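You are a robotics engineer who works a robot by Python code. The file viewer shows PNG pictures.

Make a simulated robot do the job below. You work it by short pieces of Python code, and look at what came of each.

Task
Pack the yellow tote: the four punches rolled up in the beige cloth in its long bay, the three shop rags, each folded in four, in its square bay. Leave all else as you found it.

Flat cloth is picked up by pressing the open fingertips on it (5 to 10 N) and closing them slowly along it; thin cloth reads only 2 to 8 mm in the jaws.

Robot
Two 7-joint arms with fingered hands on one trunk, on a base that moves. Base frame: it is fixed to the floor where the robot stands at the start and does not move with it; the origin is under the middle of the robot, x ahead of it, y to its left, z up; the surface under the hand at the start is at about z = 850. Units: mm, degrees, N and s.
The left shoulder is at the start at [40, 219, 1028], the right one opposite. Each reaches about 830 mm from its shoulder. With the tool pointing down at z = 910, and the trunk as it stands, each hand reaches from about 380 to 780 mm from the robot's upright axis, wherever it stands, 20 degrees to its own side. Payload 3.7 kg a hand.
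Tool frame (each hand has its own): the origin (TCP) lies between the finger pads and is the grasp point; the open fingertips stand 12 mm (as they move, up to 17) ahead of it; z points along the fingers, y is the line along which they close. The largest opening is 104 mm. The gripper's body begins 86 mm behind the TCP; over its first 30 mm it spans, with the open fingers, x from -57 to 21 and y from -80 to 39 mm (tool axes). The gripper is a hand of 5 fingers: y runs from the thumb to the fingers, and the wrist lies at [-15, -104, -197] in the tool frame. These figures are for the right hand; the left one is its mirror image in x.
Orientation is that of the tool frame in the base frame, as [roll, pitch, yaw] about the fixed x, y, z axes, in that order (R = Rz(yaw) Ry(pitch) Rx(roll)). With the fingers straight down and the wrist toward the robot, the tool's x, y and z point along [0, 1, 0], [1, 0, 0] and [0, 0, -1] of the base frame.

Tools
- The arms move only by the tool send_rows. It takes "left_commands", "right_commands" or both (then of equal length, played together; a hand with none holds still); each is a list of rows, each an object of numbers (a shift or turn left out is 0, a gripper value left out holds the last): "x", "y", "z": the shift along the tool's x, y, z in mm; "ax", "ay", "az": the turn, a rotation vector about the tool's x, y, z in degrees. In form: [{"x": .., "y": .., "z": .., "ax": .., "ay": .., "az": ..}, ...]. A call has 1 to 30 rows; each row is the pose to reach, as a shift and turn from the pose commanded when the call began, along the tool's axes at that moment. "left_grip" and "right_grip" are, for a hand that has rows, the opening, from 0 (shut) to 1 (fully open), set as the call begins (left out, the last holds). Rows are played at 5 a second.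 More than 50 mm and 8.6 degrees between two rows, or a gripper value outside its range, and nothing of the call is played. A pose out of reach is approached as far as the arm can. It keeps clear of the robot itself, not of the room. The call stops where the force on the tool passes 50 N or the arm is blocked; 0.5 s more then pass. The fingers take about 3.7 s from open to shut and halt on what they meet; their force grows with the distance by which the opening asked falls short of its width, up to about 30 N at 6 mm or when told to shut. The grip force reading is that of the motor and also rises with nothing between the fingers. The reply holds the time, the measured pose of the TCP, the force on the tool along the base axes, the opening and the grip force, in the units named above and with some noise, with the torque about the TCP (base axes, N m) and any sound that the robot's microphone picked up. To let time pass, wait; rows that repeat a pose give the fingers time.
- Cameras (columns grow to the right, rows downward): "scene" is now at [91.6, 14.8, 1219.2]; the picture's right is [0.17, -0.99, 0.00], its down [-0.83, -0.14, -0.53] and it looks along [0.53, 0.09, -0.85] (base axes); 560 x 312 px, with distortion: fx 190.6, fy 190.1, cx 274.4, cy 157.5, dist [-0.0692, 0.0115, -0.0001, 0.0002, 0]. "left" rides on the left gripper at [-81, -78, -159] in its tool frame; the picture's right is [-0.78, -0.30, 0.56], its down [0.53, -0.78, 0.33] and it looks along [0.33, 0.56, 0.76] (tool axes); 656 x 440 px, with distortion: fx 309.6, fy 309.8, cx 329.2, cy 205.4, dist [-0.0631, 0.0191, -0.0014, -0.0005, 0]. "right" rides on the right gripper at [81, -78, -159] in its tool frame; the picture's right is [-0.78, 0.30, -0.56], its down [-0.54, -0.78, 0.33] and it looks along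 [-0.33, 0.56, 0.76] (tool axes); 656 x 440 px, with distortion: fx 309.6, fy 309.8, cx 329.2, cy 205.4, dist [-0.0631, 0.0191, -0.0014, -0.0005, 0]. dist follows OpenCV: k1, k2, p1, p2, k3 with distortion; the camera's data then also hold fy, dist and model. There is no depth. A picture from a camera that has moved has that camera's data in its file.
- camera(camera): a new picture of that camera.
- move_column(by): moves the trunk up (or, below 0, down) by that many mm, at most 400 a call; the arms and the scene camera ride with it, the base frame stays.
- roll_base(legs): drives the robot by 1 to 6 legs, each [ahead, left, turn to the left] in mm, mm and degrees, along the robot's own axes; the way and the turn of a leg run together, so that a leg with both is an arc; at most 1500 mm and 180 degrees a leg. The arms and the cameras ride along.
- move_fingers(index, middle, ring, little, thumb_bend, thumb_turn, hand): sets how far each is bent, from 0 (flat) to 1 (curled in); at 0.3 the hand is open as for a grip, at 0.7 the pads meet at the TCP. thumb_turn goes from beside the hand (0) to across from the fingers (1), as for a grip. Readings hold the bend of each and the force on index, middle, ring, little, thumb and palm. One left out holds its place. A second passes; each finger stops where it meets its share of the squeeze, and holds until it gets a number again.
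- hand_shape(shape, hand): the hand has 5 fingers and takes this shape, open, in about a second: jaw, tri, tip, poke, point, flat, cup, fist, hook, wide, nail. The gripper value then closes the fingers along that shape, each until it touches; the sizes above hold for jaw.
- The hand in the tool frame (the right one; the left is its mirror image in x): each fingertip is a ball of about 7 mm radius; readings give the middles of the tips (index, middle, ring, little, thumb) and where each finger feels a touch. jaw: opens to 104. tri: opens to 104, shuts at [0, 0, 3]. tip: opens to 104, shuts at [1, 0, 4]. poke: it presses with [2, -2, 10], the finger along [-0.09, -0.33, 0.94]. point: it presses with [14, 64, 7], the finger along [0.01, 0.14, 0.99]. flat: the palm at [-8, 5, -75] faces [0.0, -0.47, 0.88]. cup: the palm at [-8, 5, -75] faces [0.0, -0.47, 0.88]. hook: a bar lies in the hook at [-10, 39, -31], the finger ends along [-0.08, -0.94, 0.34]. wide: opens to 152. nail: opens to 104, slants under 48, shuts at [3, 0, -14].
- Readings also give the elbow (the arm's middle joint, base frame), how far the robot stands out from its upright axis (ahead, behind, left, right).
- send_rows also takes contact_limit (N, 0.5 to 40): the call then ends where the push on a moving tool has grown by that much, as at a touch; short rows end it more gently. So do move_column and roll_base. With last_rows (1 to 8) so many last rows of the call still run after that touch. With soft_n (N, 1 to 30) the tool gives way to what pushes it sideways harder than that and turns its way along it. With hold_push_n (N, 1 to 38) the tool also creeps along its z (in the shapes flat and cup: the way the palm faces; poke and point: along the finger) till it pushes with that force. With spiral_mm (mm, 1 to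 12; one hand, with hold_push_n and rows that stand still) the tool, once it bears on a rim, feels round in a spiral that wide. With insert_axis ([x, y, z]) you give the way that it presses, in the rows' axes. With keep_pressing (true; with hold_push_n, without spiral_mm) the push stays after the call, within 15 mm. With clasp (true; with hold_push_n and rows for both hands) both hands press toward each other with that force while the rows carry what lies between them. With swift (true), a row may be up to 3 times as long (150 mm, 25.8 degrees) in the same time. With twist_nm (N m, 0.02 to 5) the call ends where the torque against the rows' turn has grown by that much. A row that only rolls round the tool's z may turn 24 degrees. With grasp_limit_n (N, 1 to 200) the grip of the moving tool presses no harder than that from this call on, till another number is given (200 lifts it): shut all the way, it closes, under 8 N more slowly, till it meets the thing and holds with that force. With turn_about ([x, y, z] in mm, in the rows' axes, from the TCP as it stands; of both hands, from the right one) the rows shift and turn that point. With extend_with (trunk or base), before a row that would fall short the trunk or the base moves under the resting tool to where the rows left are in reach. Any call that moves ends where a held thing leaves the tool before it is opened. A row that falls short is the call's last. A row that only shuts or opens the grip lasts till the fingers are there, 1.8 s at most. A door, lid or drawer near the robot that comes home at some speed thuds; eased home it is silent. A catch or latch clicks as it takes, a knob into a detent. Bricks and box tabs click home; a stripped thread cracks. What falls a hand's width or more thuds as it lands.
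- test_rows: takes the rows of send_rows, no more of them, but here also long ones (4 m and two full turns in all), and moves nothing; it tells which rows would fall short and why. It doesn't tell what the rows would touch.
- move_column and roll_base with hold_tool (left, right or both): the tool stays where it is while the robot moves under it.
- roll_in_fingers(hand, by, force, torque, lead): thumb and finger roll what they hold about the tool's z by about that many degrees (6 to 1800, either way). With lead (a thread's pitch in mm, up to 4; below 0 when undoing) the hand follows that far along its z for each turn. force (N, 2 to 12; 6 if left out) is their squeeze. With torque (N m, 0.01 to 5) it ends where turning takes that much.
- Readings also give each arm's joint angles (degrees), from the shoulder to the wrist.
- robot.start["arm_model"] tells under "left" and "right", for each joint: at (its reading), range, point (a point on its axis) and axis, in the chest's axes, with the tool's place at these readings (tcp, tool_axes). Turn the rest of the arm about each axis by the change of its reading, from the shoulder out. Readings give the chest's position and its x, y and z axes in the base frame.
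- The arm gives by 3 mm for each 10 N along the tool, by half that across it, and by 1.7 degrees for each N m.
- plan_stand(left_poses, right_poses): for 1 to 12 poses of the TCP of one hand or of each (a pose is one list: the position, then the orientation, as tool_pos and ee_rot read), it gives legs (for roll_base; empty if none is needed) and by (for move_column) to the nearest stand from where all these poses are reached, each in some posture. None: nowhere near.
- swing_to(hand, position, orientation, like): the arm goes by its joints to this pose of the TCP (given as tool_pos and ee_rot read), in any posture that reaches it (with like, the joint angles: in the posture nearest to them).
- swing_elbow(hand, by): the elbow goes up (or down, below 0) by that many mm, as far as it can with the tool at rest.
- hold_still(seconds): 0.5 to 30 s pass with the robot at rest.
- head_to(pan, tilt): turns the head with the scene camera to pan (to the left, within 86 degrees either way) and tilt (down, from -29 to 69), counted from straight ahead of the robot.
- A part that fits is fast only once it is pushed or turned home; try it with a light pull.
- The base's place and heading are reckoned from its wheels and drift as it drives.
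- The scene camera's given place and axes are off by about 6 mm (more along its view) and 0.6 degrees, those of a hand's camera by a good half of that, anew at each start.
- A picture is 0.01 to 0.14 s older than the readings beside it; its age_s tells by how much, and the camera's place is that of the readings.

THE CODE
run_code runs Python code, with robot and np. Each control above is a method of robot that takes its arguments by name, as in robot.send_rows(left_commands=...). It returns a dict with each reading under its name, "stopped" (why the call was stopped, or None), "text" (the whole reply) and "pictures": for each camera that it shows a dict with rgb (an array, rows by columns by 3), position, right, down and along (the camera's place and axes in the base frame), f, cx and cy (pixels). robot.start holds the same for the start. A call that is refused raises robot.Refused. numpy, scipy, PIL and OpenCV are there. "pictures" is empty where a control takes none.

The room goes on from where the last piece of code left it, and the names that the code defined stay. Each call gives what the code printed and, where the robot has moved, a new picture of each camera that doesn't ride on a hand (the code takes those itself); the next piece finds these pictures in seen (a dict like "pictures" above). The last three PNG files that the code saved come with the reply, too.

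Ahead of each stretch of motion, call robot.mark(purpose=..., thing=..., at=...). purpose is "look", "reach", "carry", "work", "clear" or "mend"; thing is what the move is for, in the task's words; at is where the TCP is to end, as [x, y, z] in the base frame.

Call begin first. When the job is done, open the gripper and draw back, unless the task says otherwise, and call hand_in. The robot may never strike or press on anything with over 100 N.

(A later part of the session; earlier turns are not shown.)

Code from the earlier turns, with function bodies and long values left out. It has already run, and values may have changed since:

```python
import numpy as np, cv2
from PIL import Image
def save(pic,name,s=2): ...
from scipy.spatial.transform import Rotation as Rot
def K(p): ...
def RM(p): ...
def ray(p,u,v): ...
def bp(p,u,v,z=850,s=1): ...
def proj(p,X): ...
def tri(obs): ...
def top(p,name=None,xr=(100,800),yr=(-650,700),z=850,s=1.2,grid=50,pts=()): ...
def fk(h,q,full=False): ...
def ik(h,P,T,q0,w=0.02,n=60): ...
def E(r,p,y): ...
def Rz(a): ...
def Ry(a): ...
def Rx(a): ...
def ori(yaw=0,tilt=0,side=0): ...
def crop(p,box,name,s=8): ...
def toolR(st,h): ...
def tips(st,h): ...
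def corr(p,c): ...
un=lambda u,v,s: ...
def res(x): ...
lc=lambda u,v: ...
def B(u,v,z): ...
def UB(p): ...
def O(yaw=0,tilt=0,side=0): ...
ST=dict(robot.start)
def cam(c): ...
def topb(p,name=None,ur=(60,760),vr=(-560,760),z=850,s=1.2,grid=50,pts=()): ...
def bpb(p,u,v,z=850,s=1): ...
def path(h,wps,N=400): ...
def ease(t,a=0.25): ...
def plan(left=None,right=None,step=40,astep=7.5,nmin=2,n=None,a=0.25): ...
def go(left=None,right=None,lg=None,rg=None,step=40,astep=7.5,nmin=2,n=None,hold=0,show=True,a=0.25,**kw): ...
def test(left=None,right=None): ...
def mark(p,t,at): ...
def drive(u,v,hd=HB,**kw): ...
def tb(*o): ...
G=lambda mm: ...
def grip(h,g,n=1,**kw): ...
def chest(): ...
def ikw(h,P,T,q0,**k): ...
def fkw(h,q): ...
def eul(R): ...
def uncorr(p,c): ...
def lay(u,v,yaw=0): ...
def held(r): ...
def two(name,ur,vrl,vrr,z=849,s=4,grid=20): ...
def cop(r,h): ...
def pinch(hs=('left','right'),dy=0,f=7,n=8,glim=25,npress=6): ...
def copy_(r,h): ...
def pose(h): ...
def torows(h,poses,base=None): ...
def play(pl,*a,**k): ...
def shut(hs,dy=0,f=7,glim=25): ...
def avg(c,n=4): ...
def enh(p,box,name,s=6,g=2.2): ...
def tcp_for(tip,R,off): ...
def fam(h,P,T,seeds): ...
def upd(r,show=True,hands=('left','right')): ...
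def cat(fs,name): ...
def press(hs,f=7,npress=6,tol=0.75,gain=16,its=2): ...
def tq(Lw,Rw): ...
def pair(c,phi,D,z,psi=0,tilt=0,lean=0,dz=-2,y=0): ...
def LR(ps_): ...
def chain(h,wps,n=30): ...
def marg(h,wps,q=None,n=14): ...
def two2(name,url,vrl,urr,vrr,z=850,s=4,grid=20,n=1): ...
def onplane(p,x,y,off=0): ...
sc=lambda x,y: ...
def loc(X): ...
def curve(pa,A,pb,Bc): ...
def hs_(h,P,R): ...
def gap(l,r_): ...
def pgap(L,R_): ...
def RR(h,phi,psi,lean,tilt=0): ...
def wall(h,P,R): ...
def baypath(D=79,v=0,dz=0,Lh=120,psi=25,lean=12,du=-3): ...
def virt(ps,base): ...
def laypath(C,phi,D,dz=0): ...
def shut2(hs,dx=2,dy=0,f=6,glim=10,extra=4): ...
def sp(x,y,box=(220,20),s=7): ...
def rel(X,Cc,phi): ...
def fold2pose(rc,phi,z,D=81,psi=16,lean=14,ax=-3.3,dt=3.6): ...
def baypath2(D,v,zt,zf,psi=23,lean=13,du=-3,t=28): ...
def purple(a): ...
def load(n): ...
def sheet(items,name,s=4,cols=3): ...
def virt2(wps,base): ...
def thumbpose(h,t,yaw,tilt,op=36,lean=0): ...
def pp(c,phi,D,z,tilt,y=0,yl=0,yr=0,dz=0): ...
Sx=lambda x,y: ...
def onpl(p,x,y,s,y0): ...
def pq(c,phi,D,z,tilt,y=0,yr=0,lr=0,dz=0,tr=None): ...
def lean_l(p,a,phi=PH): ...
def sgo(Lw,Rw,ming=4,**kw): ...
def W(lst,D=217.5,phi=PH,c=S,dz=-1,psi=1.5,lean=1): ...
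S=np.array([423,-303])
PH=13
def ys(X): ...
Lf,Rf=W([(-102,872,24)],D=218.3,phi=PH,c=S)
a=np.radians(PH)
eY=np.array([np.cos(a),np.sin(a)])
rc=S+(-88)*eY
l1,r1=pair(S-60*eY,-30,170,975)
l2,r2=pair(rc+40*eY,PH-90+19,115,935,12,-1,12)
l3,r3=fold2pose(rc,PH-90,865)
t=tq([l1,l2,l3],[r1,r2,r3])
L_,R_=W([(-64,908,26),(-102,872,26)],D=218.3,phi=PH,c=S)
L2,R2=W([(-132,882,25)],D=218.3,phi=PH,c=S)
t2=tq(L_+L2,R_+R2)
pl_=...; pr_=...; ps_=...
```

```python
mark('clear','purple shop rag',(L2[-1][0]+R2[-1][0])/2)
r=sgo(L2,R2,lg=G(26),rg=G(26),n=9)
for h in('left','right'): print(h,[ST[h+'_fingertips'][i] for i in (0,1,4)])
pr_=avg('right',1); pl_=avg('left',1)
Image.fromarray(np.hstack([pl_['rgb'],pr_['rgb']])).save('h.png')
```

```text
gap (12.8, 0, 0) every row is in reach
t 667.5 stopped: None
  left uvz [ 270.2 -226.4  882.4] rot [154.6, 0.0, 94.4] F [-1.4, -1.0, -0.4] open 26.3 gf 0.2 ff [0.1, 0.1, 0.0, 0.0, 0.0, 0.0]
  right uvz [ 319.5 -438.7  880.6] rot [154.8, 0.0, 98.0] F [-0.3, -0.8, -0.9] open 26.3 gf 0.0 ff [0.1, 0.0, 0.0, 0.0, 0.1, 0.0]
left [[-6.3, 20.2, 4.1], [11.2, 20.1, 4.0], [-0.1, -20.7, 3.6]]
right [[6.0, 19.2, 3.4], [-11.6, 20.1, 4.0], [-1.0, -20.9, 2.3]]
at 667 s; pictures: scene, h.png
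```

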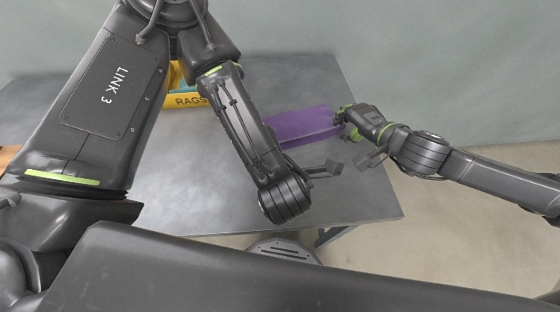

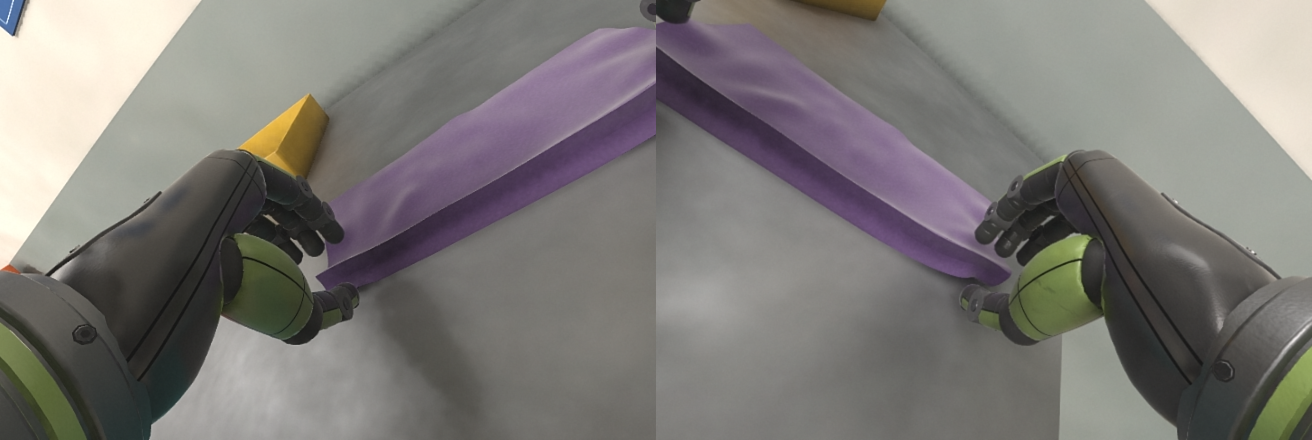

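```python
cm=S-55*eY
l0,r0=pair(S-115*eY,PH-8,210,935,4,14,4); l1,r1=pair(cm,-30,170,975,10,0,9)
rc=S-85*eY
mark('reach','purple shop rag',fold2pose(rc,PH-90,863)[1][0])
r=sgo([l0,l1],[r0,r1],lg=G(50),rg=G(50),step=25,astep=6)
pr_=avg('right',3); pl_=avg('left',3); ps_=avg('scene',3)
Image.fromarray(np.hstack([pl_['rgb'],pr_['rgb']])).save('h.png')
topb(pl_,'a.png',ur=(230,560),vr=(-520,-120),z=854,s=2.2,grid=20); topb(pr_,'b.png',ur=(230,560),vr=(-520,-120),z=854,s=2.2,grid=20)
```

```text
gap (11.8, 0, 0) every row is in reach
t 671.7 stopped: None
  left uvz [ 412.1 -240.2  974.6] rot [-179.7, 9.3, 43.3] F [0.0, 0.0, -0.4] open 49.0 gf 0.0 ff [0.0, 0.0, 0.0, 0.0, 0.0, 0.0]
  right uvz [ 327.1 -388.7  973.1] rot [-179.8, -8.9, 63.5] F [-0.7, -0.5, -0.1] open 49.3 gf 0.1 ff [0.0, 0.0, 0.0, 0.1, 0.0, 0.0]
at 672 s; pictures: scene, h.png, a.png, b.png
```

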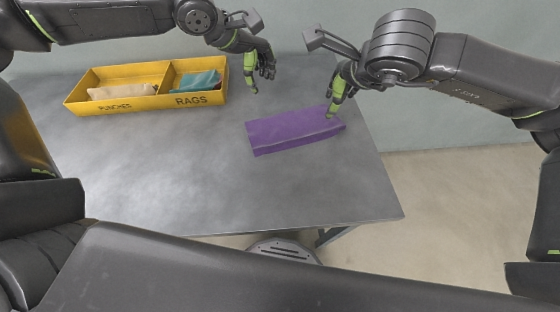

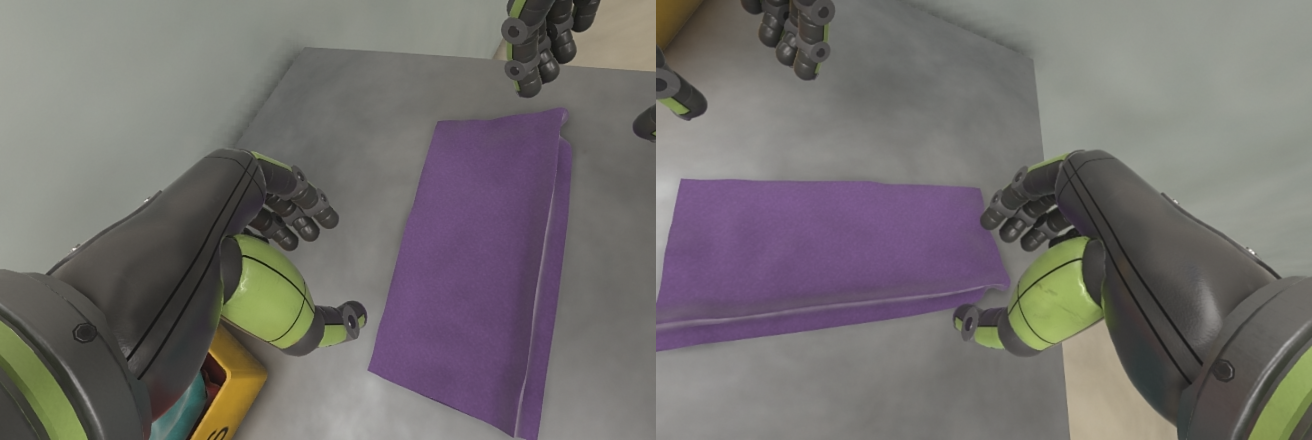

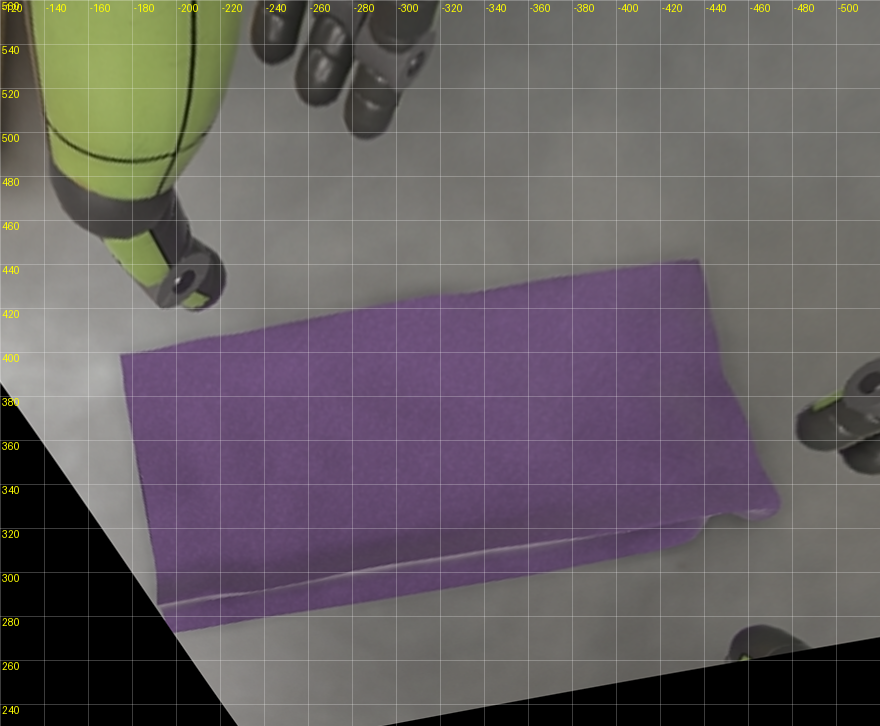

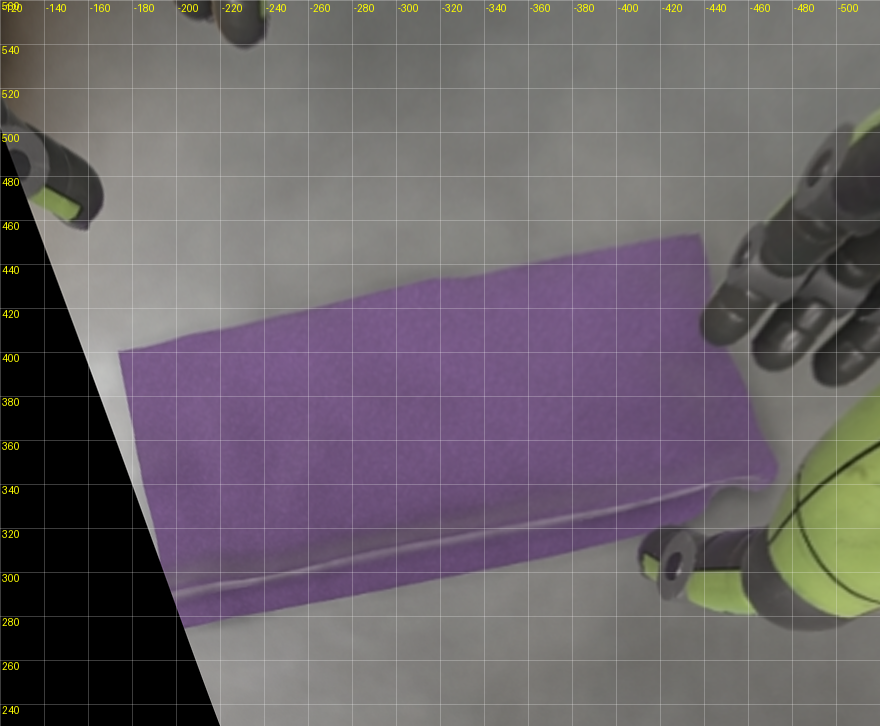

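```python
pr_=avg('right',6); pl_=avg('left',6); ps_=avg('scene',6)
enh(pl_,(350,90,600,440),'a.png',3,4); enh(pr_,(0,160,370,370),'b.png',3,4); enh(ps_,(235,95,355,165),'c.png',9,2.2)
```

```text
at 672 s; pictures: a.png, b.png, c.png
```

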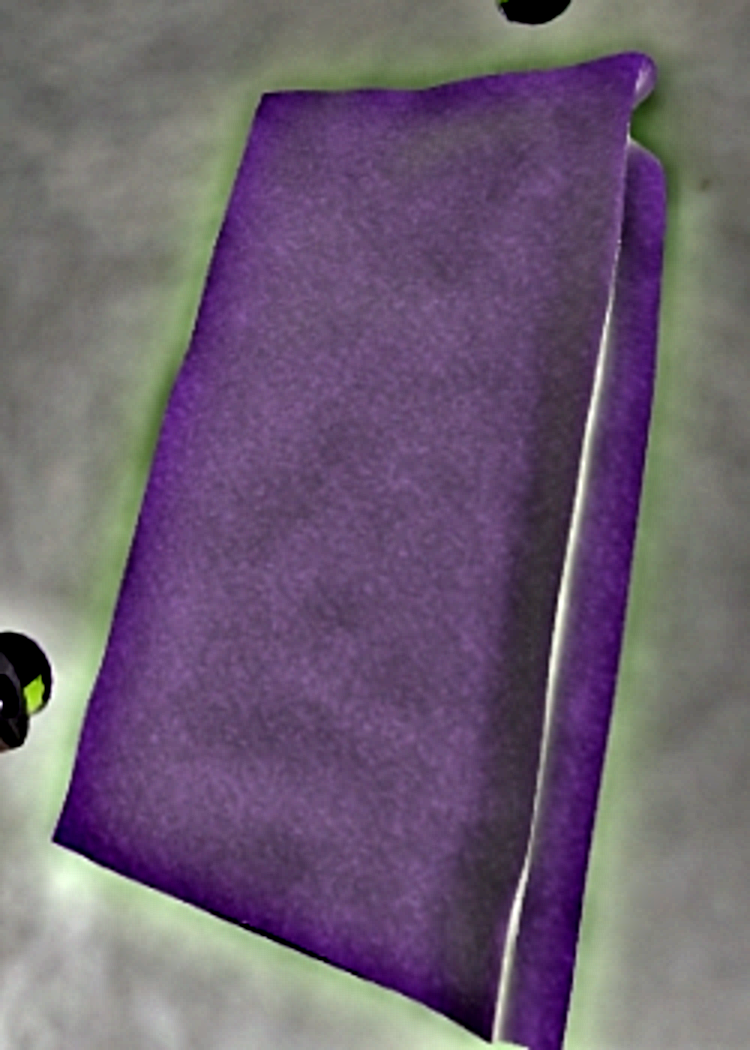

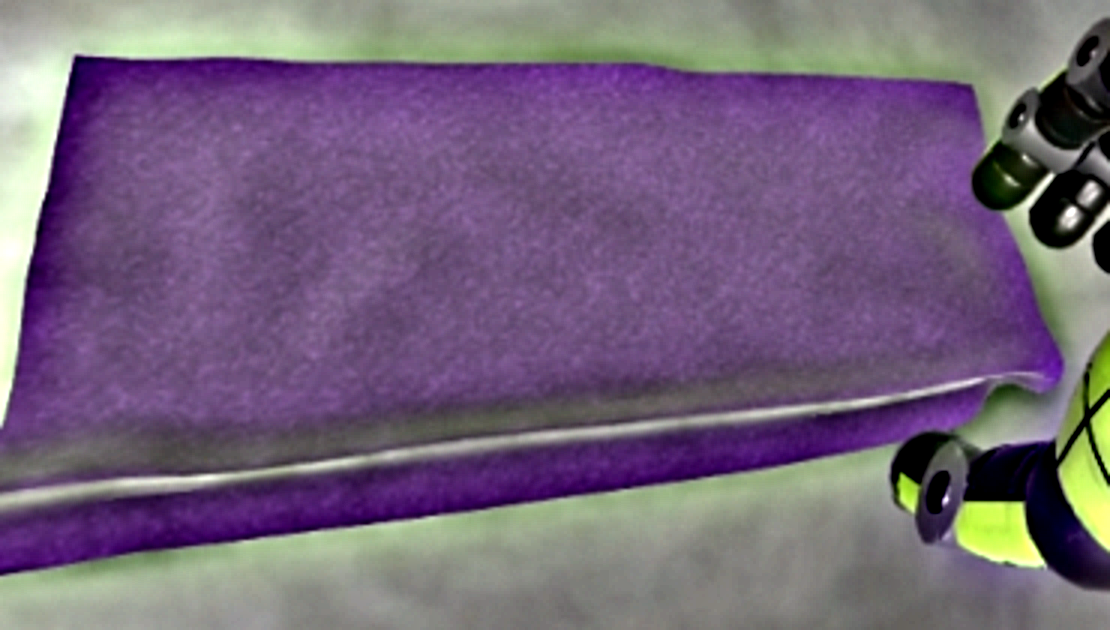

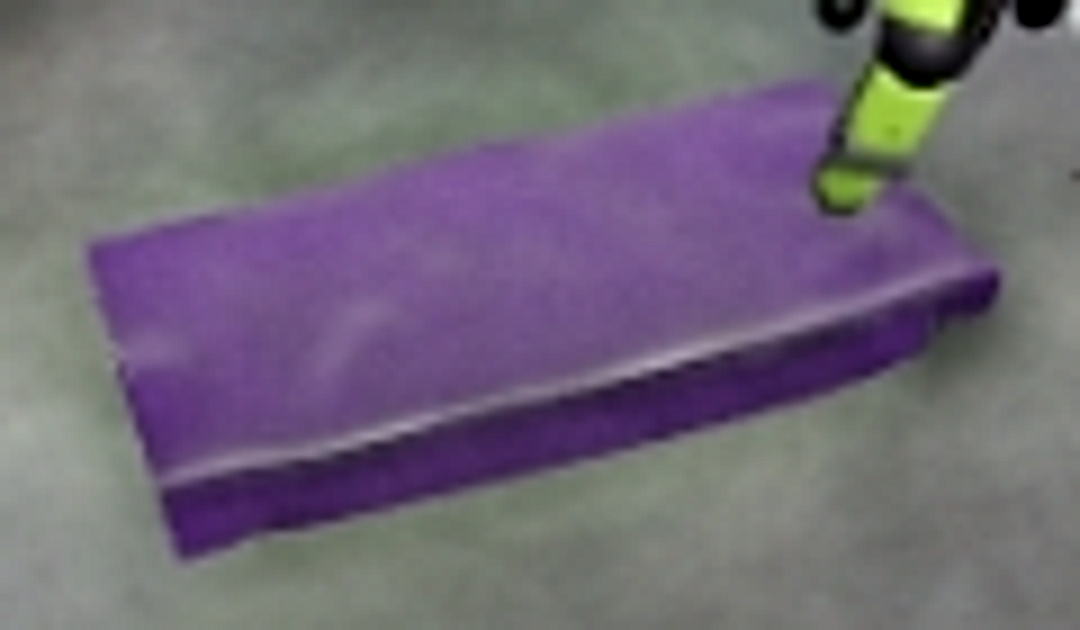

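```python
print('ridge R',tb((ps_,345,125.2,1),(pl_,565,109,1),(pr_,353,283,1)),tb((pl_,565,109,1),(pr_,353,283,1)))
print('ridge L',tb((ps_,252.8,148.9,1),(pl_,515.7,436.7,1)))
print('far L',tb((pl_,368,370.5,1),(pr_,25.3,178.5,1)),tb((ps_,244.8,122.3,1),(pl_,368,370.5,1),(pr_,25.3,178.5,1)))
print('far R',tb((pl_,437.3,121,1),(pr_,324,188.3,1)))
print('near L',bpb(ps_,235+182/9,95+560/9,852))
for z in(852,860,870,880):
    print(z,'ridge mid', ys(bpb(pl_,350+573/3,90+520/3,z)),ys(bpb(pr_,520/3,160+437/3,z)),ys(bpb(ps_,235+590/9,95+378/9,z)))
for z in(852,856):
    print(z,'near mid', ys(bpb(pl_,350+630/3,90+560/3,z)),ys(bpb(pr_,520/3,160+502/3,z)),ys(bpb(ps_,235+620/9,95+448/9,z)))
    print(z,'far mid', ys(bpb(pl_,350+160/3,90+440/3,z)),ys(bpb(pr_,560/3,160+63/3,z)),ys(bpb(ps_,235+460/9,95+152/9,z)))
    print(z,'ends far', ys(bpb(pl_,368,370.5,z)),ys(bpb(pl_,437.3,121,z)),ys(bpb(pr_,25.3,178.5,z)),ys(bpb(pr_,324,188.3,z)))
```

```text
ridge R (array([ 332.2, -453.3,  883.4]), [2.2, 6.2, 5.7]) (array([ 330.6, -443.9,  895.2]), [5.6, 5.6])
ridge L (array([ 286.3, -195.8,  874.3]), [0.5, 0.5])
far L (array([ 397.3, -175.8,  858.9]), [0.9, 0.9]) (array([ 398. , -175.2,  856.7]), [0.2, 0.9, 1.0])
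far R (array([ 437. , -426.2,  874.1]), [3.8, 3.8])
near L [ 273.9 -200.   852. ]
852 ridge mid (-117.6, 10.3, 852.0) (-108.7, 25.4, 852.0) (-99.2, -7.3, 852.0)
860 ridge mid (-116.7, 12.6, 860.0) (-109.8, 25.5, 860.0) (-104.6, -4.1, 860.0)
870 ridge mid (-115.6, 15.4, 870.0) (-111.1, 25.6, 870.0) (-111.4, -0.0, 870.0)
880 ridge mid (-114.5, 18.2, 880.0) (-112.5, 25.8, 880.0) (-118.1, 4.0, 880.0)
852 near mid (-131.0, 19.0, 852.0) (-125.7, 26.2, 852.0) (-127.5, -5.4, 852.0)
852 far mid (0.2, 3.9, 852.0) (7.5, 9.4, 852.0) (7.6, -3.6, 852.0)
852 ends far (5.0, 131.2, 852.0) (-10.8, -136.3, 852.0) (7.9, 131.5, 852.0) (0.2, -139.8, 852.0)
856 near mid (-130.5, 20.0, 856.0) (-126.0, 26.2, 856.0) (-129.9, -3.8, 856.0)
856 far mid (-1.0, 5.1, 856.0) (5.4, 9.6, 856.0) (3.9, -2.0, 856.0)
856 ends far (3.8, 130.7, 856.0) (-11.9, -133.1, 856.0) (5.7, 130.1, 856.0) (-1.8, -137.5, 856.0)
at 672 s; pictures: none, as the robot has not moved
```

```python
eX=np.array([-eY[1],eY[0]]); PH2=-79.3
rc=S-106*eY-2*eX
for D,psi,lean in[(81,16,14),(78,17,14),(76,18,14),(76,17,15),(74,19,14)]:
    l3,r3=fold2pose(rc,PH2,863,D,psi,lean); print(D,psi,lean,gap(l3,r3),ys(UB(l3[0])),ys(UB(r3[0])))
l3,r3=fold2pose(rc,PH2,863,78,17,14)
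for h,(p,R) in(('left',l3),('right',r3)):
    print(h,[ys(UB(p+R@np.array(t))) for t in ST[h+'_fingertips']])
```

```text
81 16 14 (6.1, 0, 0) (-25.2, -8.8, 862.5) (-106.0, -2.0, 863.0)
78 17 14 (6.7, 0, 0) (-28.2, -8.7, 862.5) (-106.0, -2.0, 863.0)
76 18 14 (8.3, 0, 0) (-30.2, -8.6, 862.5) (-106.0, -2.0, 863.0)
76 17 15 (10.7, 0, 0) (-30.2, -8.6, 862.5) (-106.0, -2.0, 863.0)
74 19 14 (10.0, 0, 0) (-32.3, -8.6, 862.5) (-106.0, -2.0, 863.0)
left [(-44.9, -37.1, 862.0), (-29.5, -42.7, 857.8), (-13.2, -48.1, 856.1), (3.6, -55.6, 865.0), (-17.8, 21.9, 857.8)]
right [(-91.7, -31.5, 862.8), (-107.8, -36.5, 858.7), (-125.0, -39.6, 858.0), (-140.5, -46.9, 866.0), (-113.1, 29.9, 858.5)]
at 672 s; pictures: none, as the robot has not moved
```

```python
rc=S-106*eY+1*eX
F2=lambda z: fold2pose(rc,PH2,z,78,17,14,dt=1)
l2,r2=pair(rc+40*eY,PH2+19,115,940,12,-1,12); l3,r3=F2(895)
mark('reach','purple shop rag',F2(863)[1][0])
r=sgo([l2,l3],[r2,r3],step=22,astep=5)
pr_=avg('right',3); pl_=avg('left',3)
Image.fromarray(np.hstack([pl_['rgb'],pr_['rgb']])).save('h.png')
l4,r4=F2(863)
for nm,p,h,(P,R) in(('a.png',pl_,'left',l4),('b.png',pr_,'right',r4)):
    pts=[UB(P+R@np.array(t))[:2] for t in ST[h+'_fingertips']]
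    topb(p,nm,ur=(230,500),vr=(-500,-150),z=855,s=2.4,grid=20,pts=pts)
```

```text
gap (6.6, 0, 0) every row is in reach
t 675.8 stopped: None
  left uvz [ 396.6 -313.3  894.3] rot [176.4, 13.8, -13.3] F [0.8, 0.2, -0.3] open 49.0 gf 0.2 ff [0.1, 0.0, 0.0, 0.1, 0.0, 0.0]
  right uvz [ 319.3 -325.5  894.9] rot [176.7, -14.1, 21.2] F [-0.5, -0.7, -0.4] open 49.3 gf 0.1 ff [0.0, 0.0, 0.0, 0.0, 0.1, 0.0]
at 676 s; pictures: scene, h.png, a.png, b.png
```

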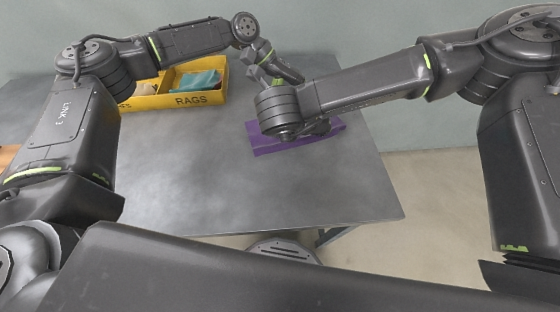

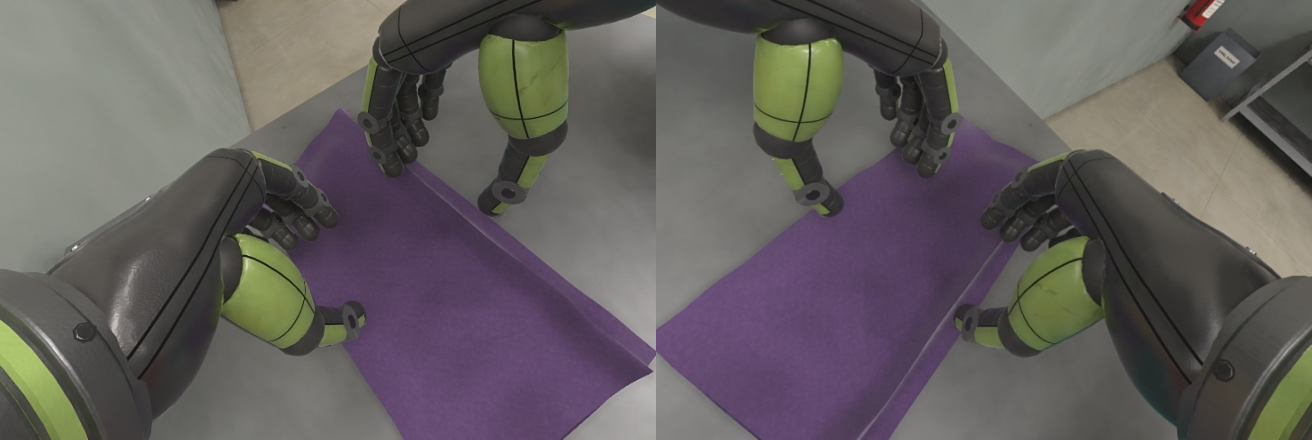

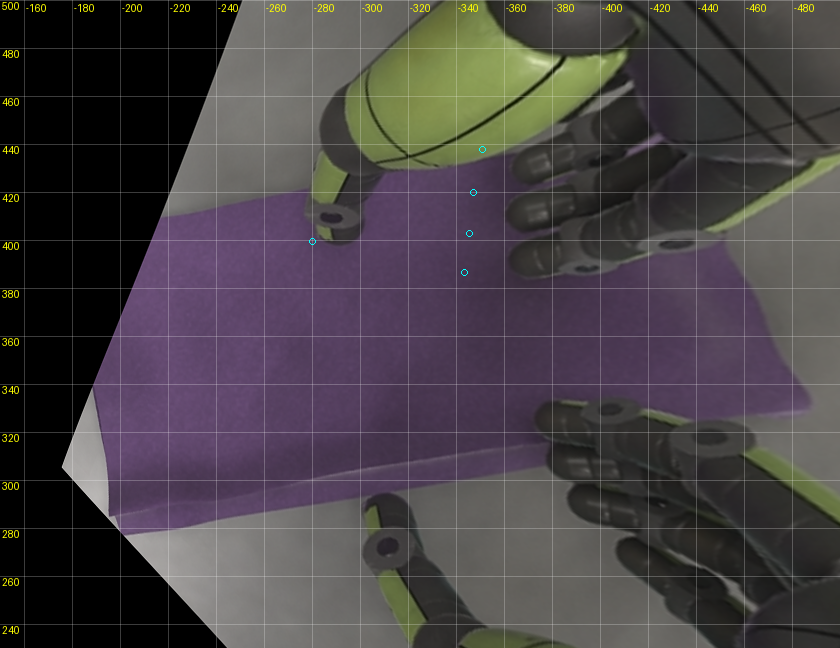

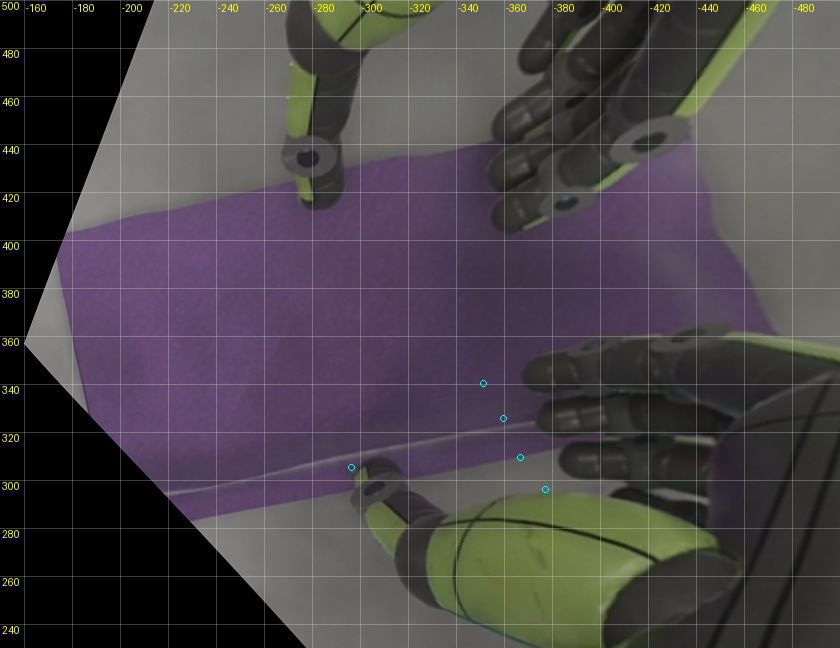

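```python
rc=S-97.5*eY+1*eX
F2=lambda z: fold2pose(rc,PH2,z,72,18,14.5,dt=2)
print(gap(*F2(863)))
l3,r3=F2(884); l4,r4=F2(866.5)
mark('reach','purple shop rag',F2(863)[1][0])
r=sgo([l3,l4],[r3,r4],step=9,astep=3)
r=press(('left','right'),f=7)
pr_=avg('right',2); pl_=avg('left',2)
Image.fromarray(np.hstack([pl_['rgb'],pr_['rgb']])).save('h.png')
```

```text
(7.3, 0, 0)
gap (7.3, 0, 0) every row is in reach
t 677.2 stopped: None
  left uvz [ 399.2 -312.3  866. ] rot [176.8, 14.3, -13.6] F [0.7, -0.1, -0.3] open 49.0 gf 0.1 ff [0.1, 0.1, 0.0, 0.1, 0.0, 0.1]
  right uvz [ 328.5 -323.7  866.3] rot [176.5, -14.5, 21.7] F [-0.1, -0.8, -0.4] open 49.3 gf 0.1 ff [0.0, 0.0, 0.1, 0.1, 0.0, 0.1]
  press {'left': (7.9, -27, [397.7, -312.7, 862.6]), 'right': (7.3, 0, [330.0, -323.1, 862.3])}
  press {'left': (7.8, -8, [396.8, -313.6, 862.4]), 'right': (7.8, -24, [329.8, -323.1, 862.7])}
  press {'left': (7.0, 8, [397.2, -313.4, 862.7]), 'right': (6.6, 23, [330.3, -323.4, 862.3])}
at 681 s; pictures: scene, h.png
```

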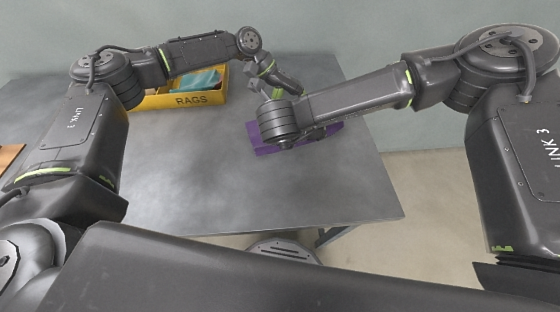

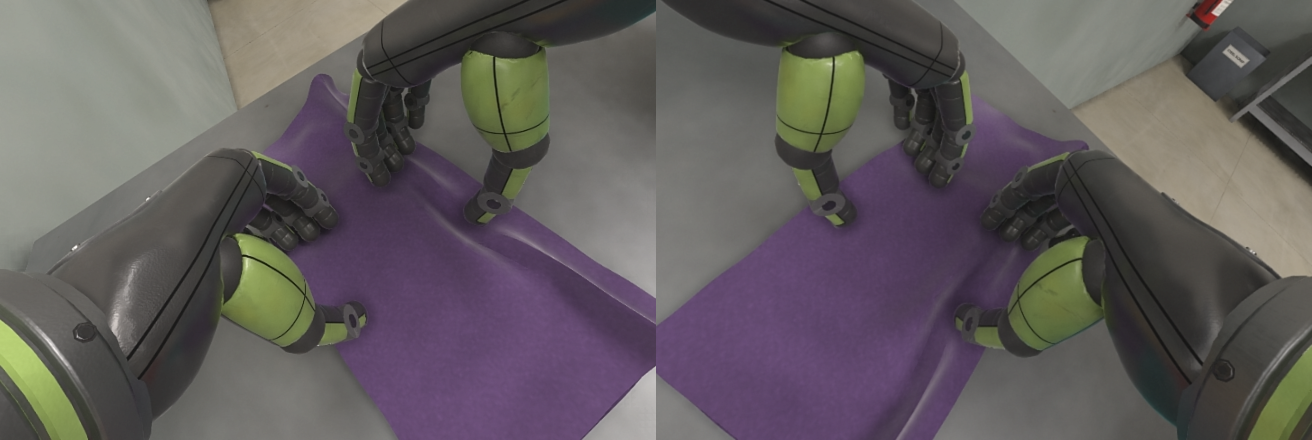

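```python
r=shut2(('left','right'),dx=0,f=6,glim=10)
pr_=avg('right',2); pl_=avg('left',2)
Image.fromarray(np.hstack([pl_['rgb'],pr_['rgb']])).save('h.png')
print(gap(pose('left'),pose('right')))
```

```text
t 685.9 stopped: None
  left uvz [ 395.1 -315.4  863.4] rot [177.0, 14.4, -14.2] F [-3.9, -1.4, 6.9] open 0.0 gf 10.0 ff [0.0, 0.0, 0.1, 0.1, 0.1, 0.0]
  right uvz [ 331.7 -324.   863.1] rot [176.7, -14.9, 22.0] F [3.7, -1.2, 6.9] open 0.0 gf 9.8 ff [0.0, 0.0, 0.0, 0.0, 0.0, 0.1]
   left [[-6.7, 3.2, 4.5], [10.7, 8.0, 4.1], [0.0, -10.0, 4.1]]
   right [[5.4, 6.7, 4.6], [-10.7, 8.3, 4.0], [-1.0, -6.4, 3.8]]
(0.4, 0, 0)
at 686 s; pictures: scene, h.png
```

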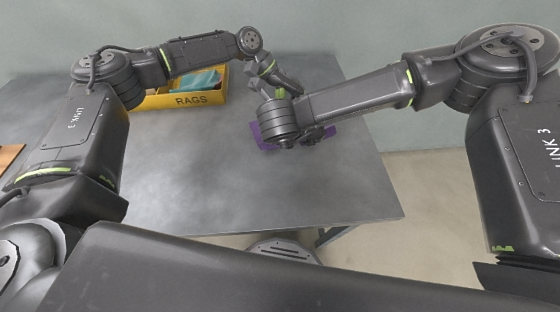

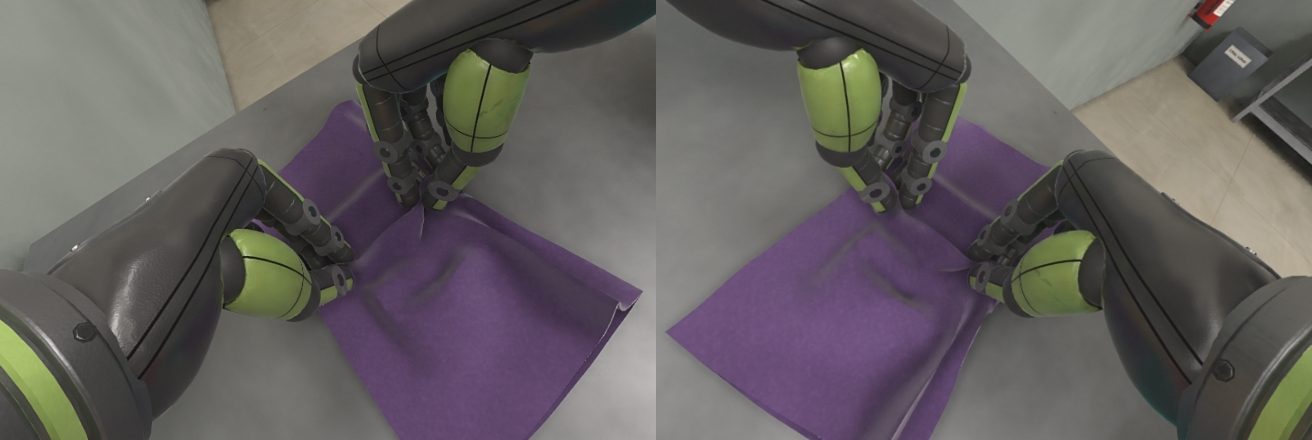

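```python
(pL,RL),(pR,RR_)=pose('left'),pose('right')
mark('work','purple shop rag',(pL+pR)/2+[0,0,55])
r=go([(pL+[0,0,57],RL)],[(pR+[0,0,57],RR_)],step=9)
for h in('left','right'): print(h,[ST[h+'_fingertips'][i] for i in (0,1,4)])
print(gap(pose('left'),pose('right')),np.linalg.norm(pose('left')[0]-pose('right')[0]))
pr_=avg('right',3); pl_=avg('left',3); ps_=avg('scene',3)
Image.fromarray(np.hstack([pl_['rgb'],pr_['rgb']])).save('h.png'); enh(ps_,(235,85,355,165),'c.png',8,1.8)
```

```text
t 688.3 stopped: None
  left uvz [ 396.1 -313.   919.1] rot [177.5, 14.6, -13.9] F [-2.7, -0.6, -0.6] open 0.0 gf 9.6 ff [0.0, 0.0, 0.0, 0.0, 0.1, 0.0]
  right uvz [ 330.2 -323.8  919.4] rot [177.0, -14.7, 21.9] F [2.8, 0.1, -0.6] open 0.0 gf 9.6 ff [0.0, 0.0, 0.0, 0.0, 0.1, 0.1]
left [[-6.4, 4.0, 5.4], [11.1, 7.1, 4.9], [-0.6, -7.8, 3.3]]
right [[4.8, 7.0, 5.2], [-10.8, 6.3, 3.8], [-1.2, -6.8, 3.8]]
(2.1, 0, 0) 66.76810615855446
at 688 s; pictures: scene, h.png, c.png
```

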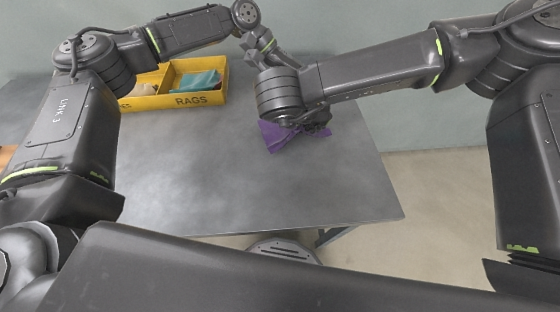

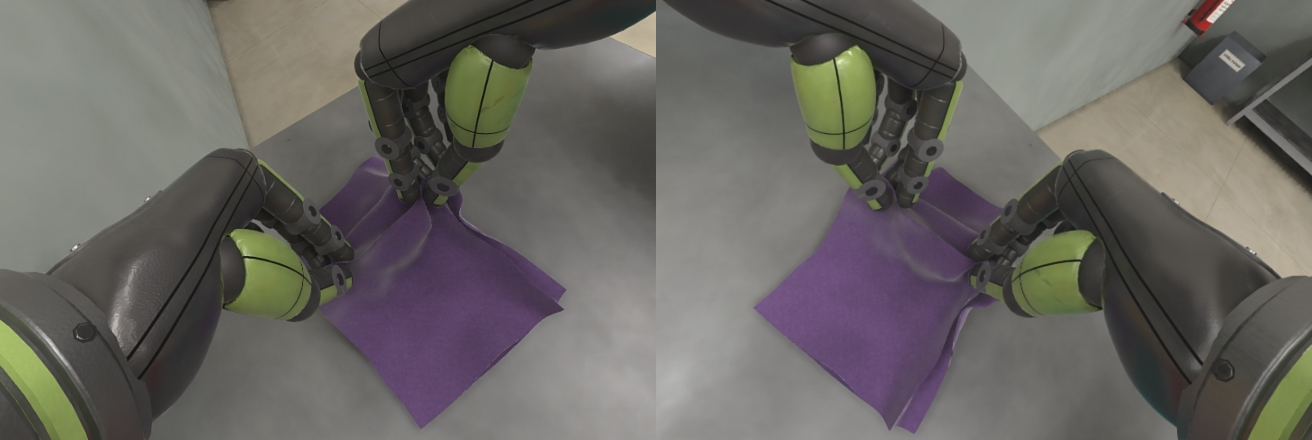

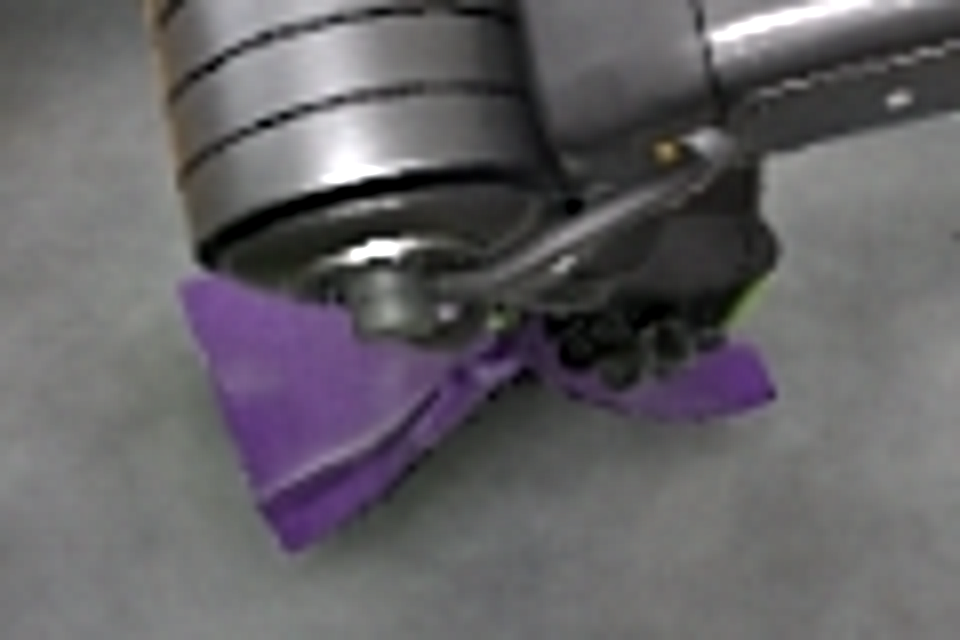

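```python
l=UB(pose('left')[0]); r=UB(pose('right')[0]); c0=(l+r)[:2]/2; ph0=np.degrees(np.arctan2(-(l-r)[0],(l-r)[1])); print(c0,ph0)
DH=64
lf,rf=pair((538,1),0,DH,1058,25,12,12.5,dz=-1)
lf,rf=virt2([lf,rf],(-49,6,0))
cf=UB((lf[0]+rf[0])/2); print(cf)
l1,r1=pair(c0,ph0+1,DH+0.5,985,21,-2,14.5,dz=0)
l2,r2=pair((c0+cf[:2])/2,-48,DH,1035,24,4,13.5,dz=-1)
print(pgap([l1,l2,lf],[r1,r2,rf]),gap(l1,r1),gap(l2,r2),gap(lf,rf),tq([l1,l2,lf],[r1,r2,rf]))
print(np.degrees(Rot.from_matrix(pose('left')[1].T@l1[1]).as_rotvec()),np.degrees(Rot.from_matrix(pose('right')[1].T@r1[1]).as_rotvec()))
```

```text
[ 363.15 -318.4 ] -80.6928358505702
[ 474.6 -381.7 1057.5]
(2.1, 0, 0) (6.2, 0, 0) (9.7, 0, 0) (7.2, 0, 0) every row is in reach
[ 5.20470255 -0.62305979  2.89387455] [ 5.50486738  0.52868656 -2.13218621]
at 688 s; pictures: scene
```

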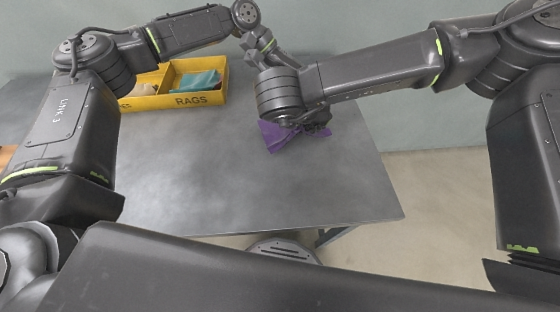

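```python
DH=63.3
lf,rf=virt2(list(pair((538,1),0,DH,1058,25,12,12.5,dz=-1)),(-49,6,0))
l1,r1=pair(c0,ph0+1,DH+0.7,985,21,-2,14.5,dz=0)
l2,r2=pair((c0+cf[:2])/2,-48,DH,1035,24,4,13.5,dz=-1)
mark('carry','purple shop rag',B(545,-2,900))
r=sgo([l1,l2,lf],[r1,r2,rf],ming=2,step=18,astep=4.5)
for h in('left','right'): print(h,[ST[h+'_fingertips'][i] for i in (0,1,4)])
print(gap(pose('left'),pose('right')),np.linalg.norm(pose('left')[0]-pose('right')[0]))
pr_=avg('right',3); pl_=avg('left',3); ps_=avg('scene',3)
Image.fromarray(np.hstack([pl_['rgb'],pr_['rgb']])).save('h.png'); enh(ps_,(250,20,370,110),'c.png',8,1.8)
```

```text
gap (2.1, 0, 0) every row is in reach
t 696.6 stopped: None
  left uvz [ 485.1 -350.6 1059.4] rot [168.8, 7.5, 40.8] F [-1.3, -1.4, -1.0] open 0.0 gf 10.2 ff [0.0, 0.1, 0.0, 0.1, 0.0, 0.0]
  right uvz [ 465.8 -413.5 1057. ] rot [169.2, -7.5, 94.4] F [0.6, 1.0, -0.2] open 0.0 gf 9.9 ff [0.1, 0.1, 0.0, 0.0, 0.1, 0.0]
left [[-7.3, 3.2, 4.7], [11.1, 7.1, 4.9], [-0.5, -9.0, 4.1]]
right [[4.8, 7.0, 5.2], [-10.8, 6.3, 3.8], [-0.7, -6.3, 3.0]]
(10.0, 0, 0) 65.81831052222473
at 697 s; pictures: scene, h.png, c.png
```

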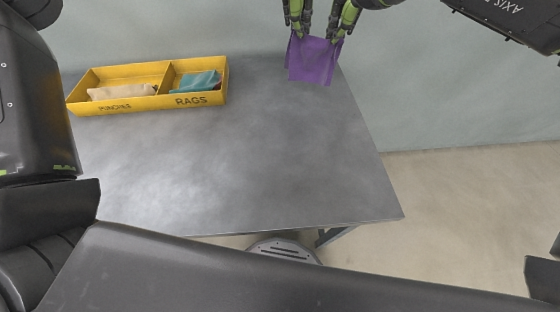

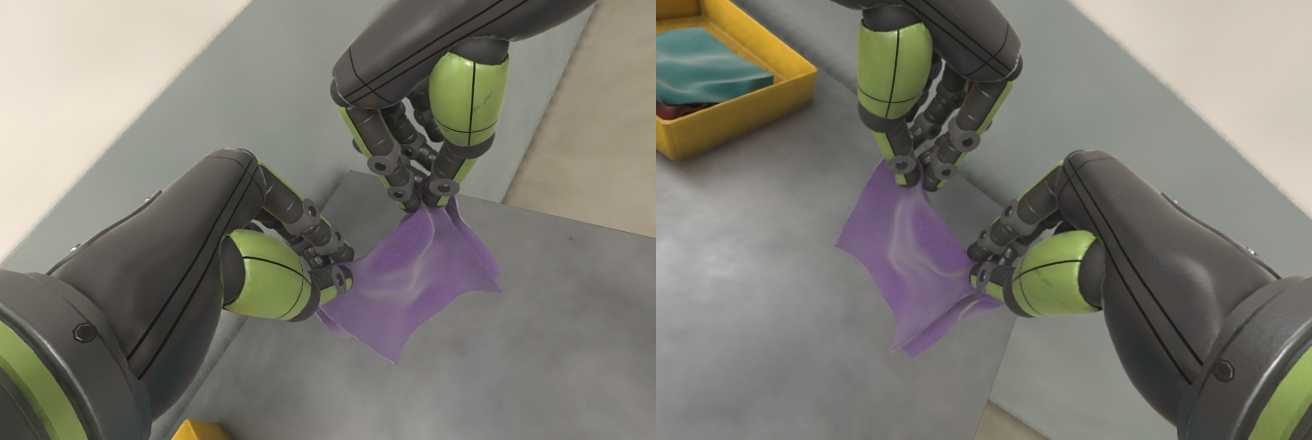

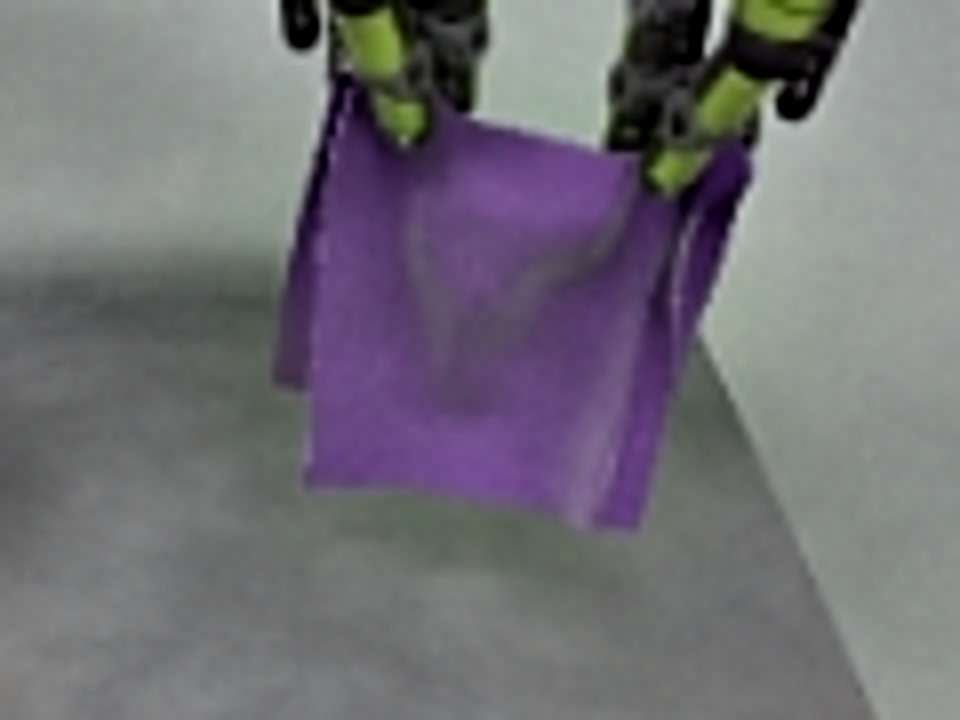

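```python
print(tb((ps_,288.1,80.6,1),(pl_,397,364,1),(pr_,180,246,1)))
print(tb((ps_,330,86.3,1),(pl_,501,276,1),(pr_,257,358,1)))
print(tb((ps_,284.4,67.9,1),(pl_,349,339,1)))
print(ST['robot x, y, heading'],ST['head pan, tilt'])
```

```text
(array([ 473.5, -315.3,  936. ]), [1.7, 3.3, 2.9])
(array([ 425.3, -421.2,  944.9]), [2.2, 6.9, 6.1])
(array([ 514.1, -310.3,  950.5]), [2.8, 2.8])
[-114.4, -207.1, -22.3] [9.8, 57.8]
at 697 s; pictures: none, as the robot has not moved
```

```python
mark('carry','purple shop rag',B(545,-2,900))
r=drive(-49,6)
for h in('left','right'): print(h,[ST[h+'_fingertips'][i] for i in (0,1,4)])
pr_=avg('right',3); pl_=avg('left',3); ps_=avg('scene',4)
Image.fromarray(np.hstack([pl_['rgb'],pr_['rgb']])).save('h.png')
topb(ps_,'t.png',ur=(440,760),vr=(-180,480),z=907,s=1.8,grid=20)
topb(pr_,'b.png',ur=(440,760),vr=(-180,180),z=907,s=2.4,grid=20)
```

```text
t 699.3 stopped: None
  left uvz [ 538.1   41.4 1058.9] rot [168.8, 7.5, 56.8] F [-0.7, -2.3, -0.9] open 0.0 gf 9.5 ff [0.0, 0.0, 0.1, 0.0, 0.0, 0.0]
  right uvz [ 537.3  -24.3 1056.7] rot [169.3, -7.2, 110.3] F [0.3, 1.3, 0.1] open 0.0 gf 10.3 ff [0.0, 0.1, 0.0, 0.0, 0.0, 0.0]
base [-48.7  10.2   0. ] -6.2
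left [[-7.3, 3.2, 4.7], [11.1, 7.1, 4.9], [-0.5, -9.0, 4.1]]
right [[4.8, 7.0, 5.2], [-10.8, 6.3, 3.8], [-0.7, -6.3, 3.0]]
at 700 s; pictures: scene, h.png, t.png, b.png
```

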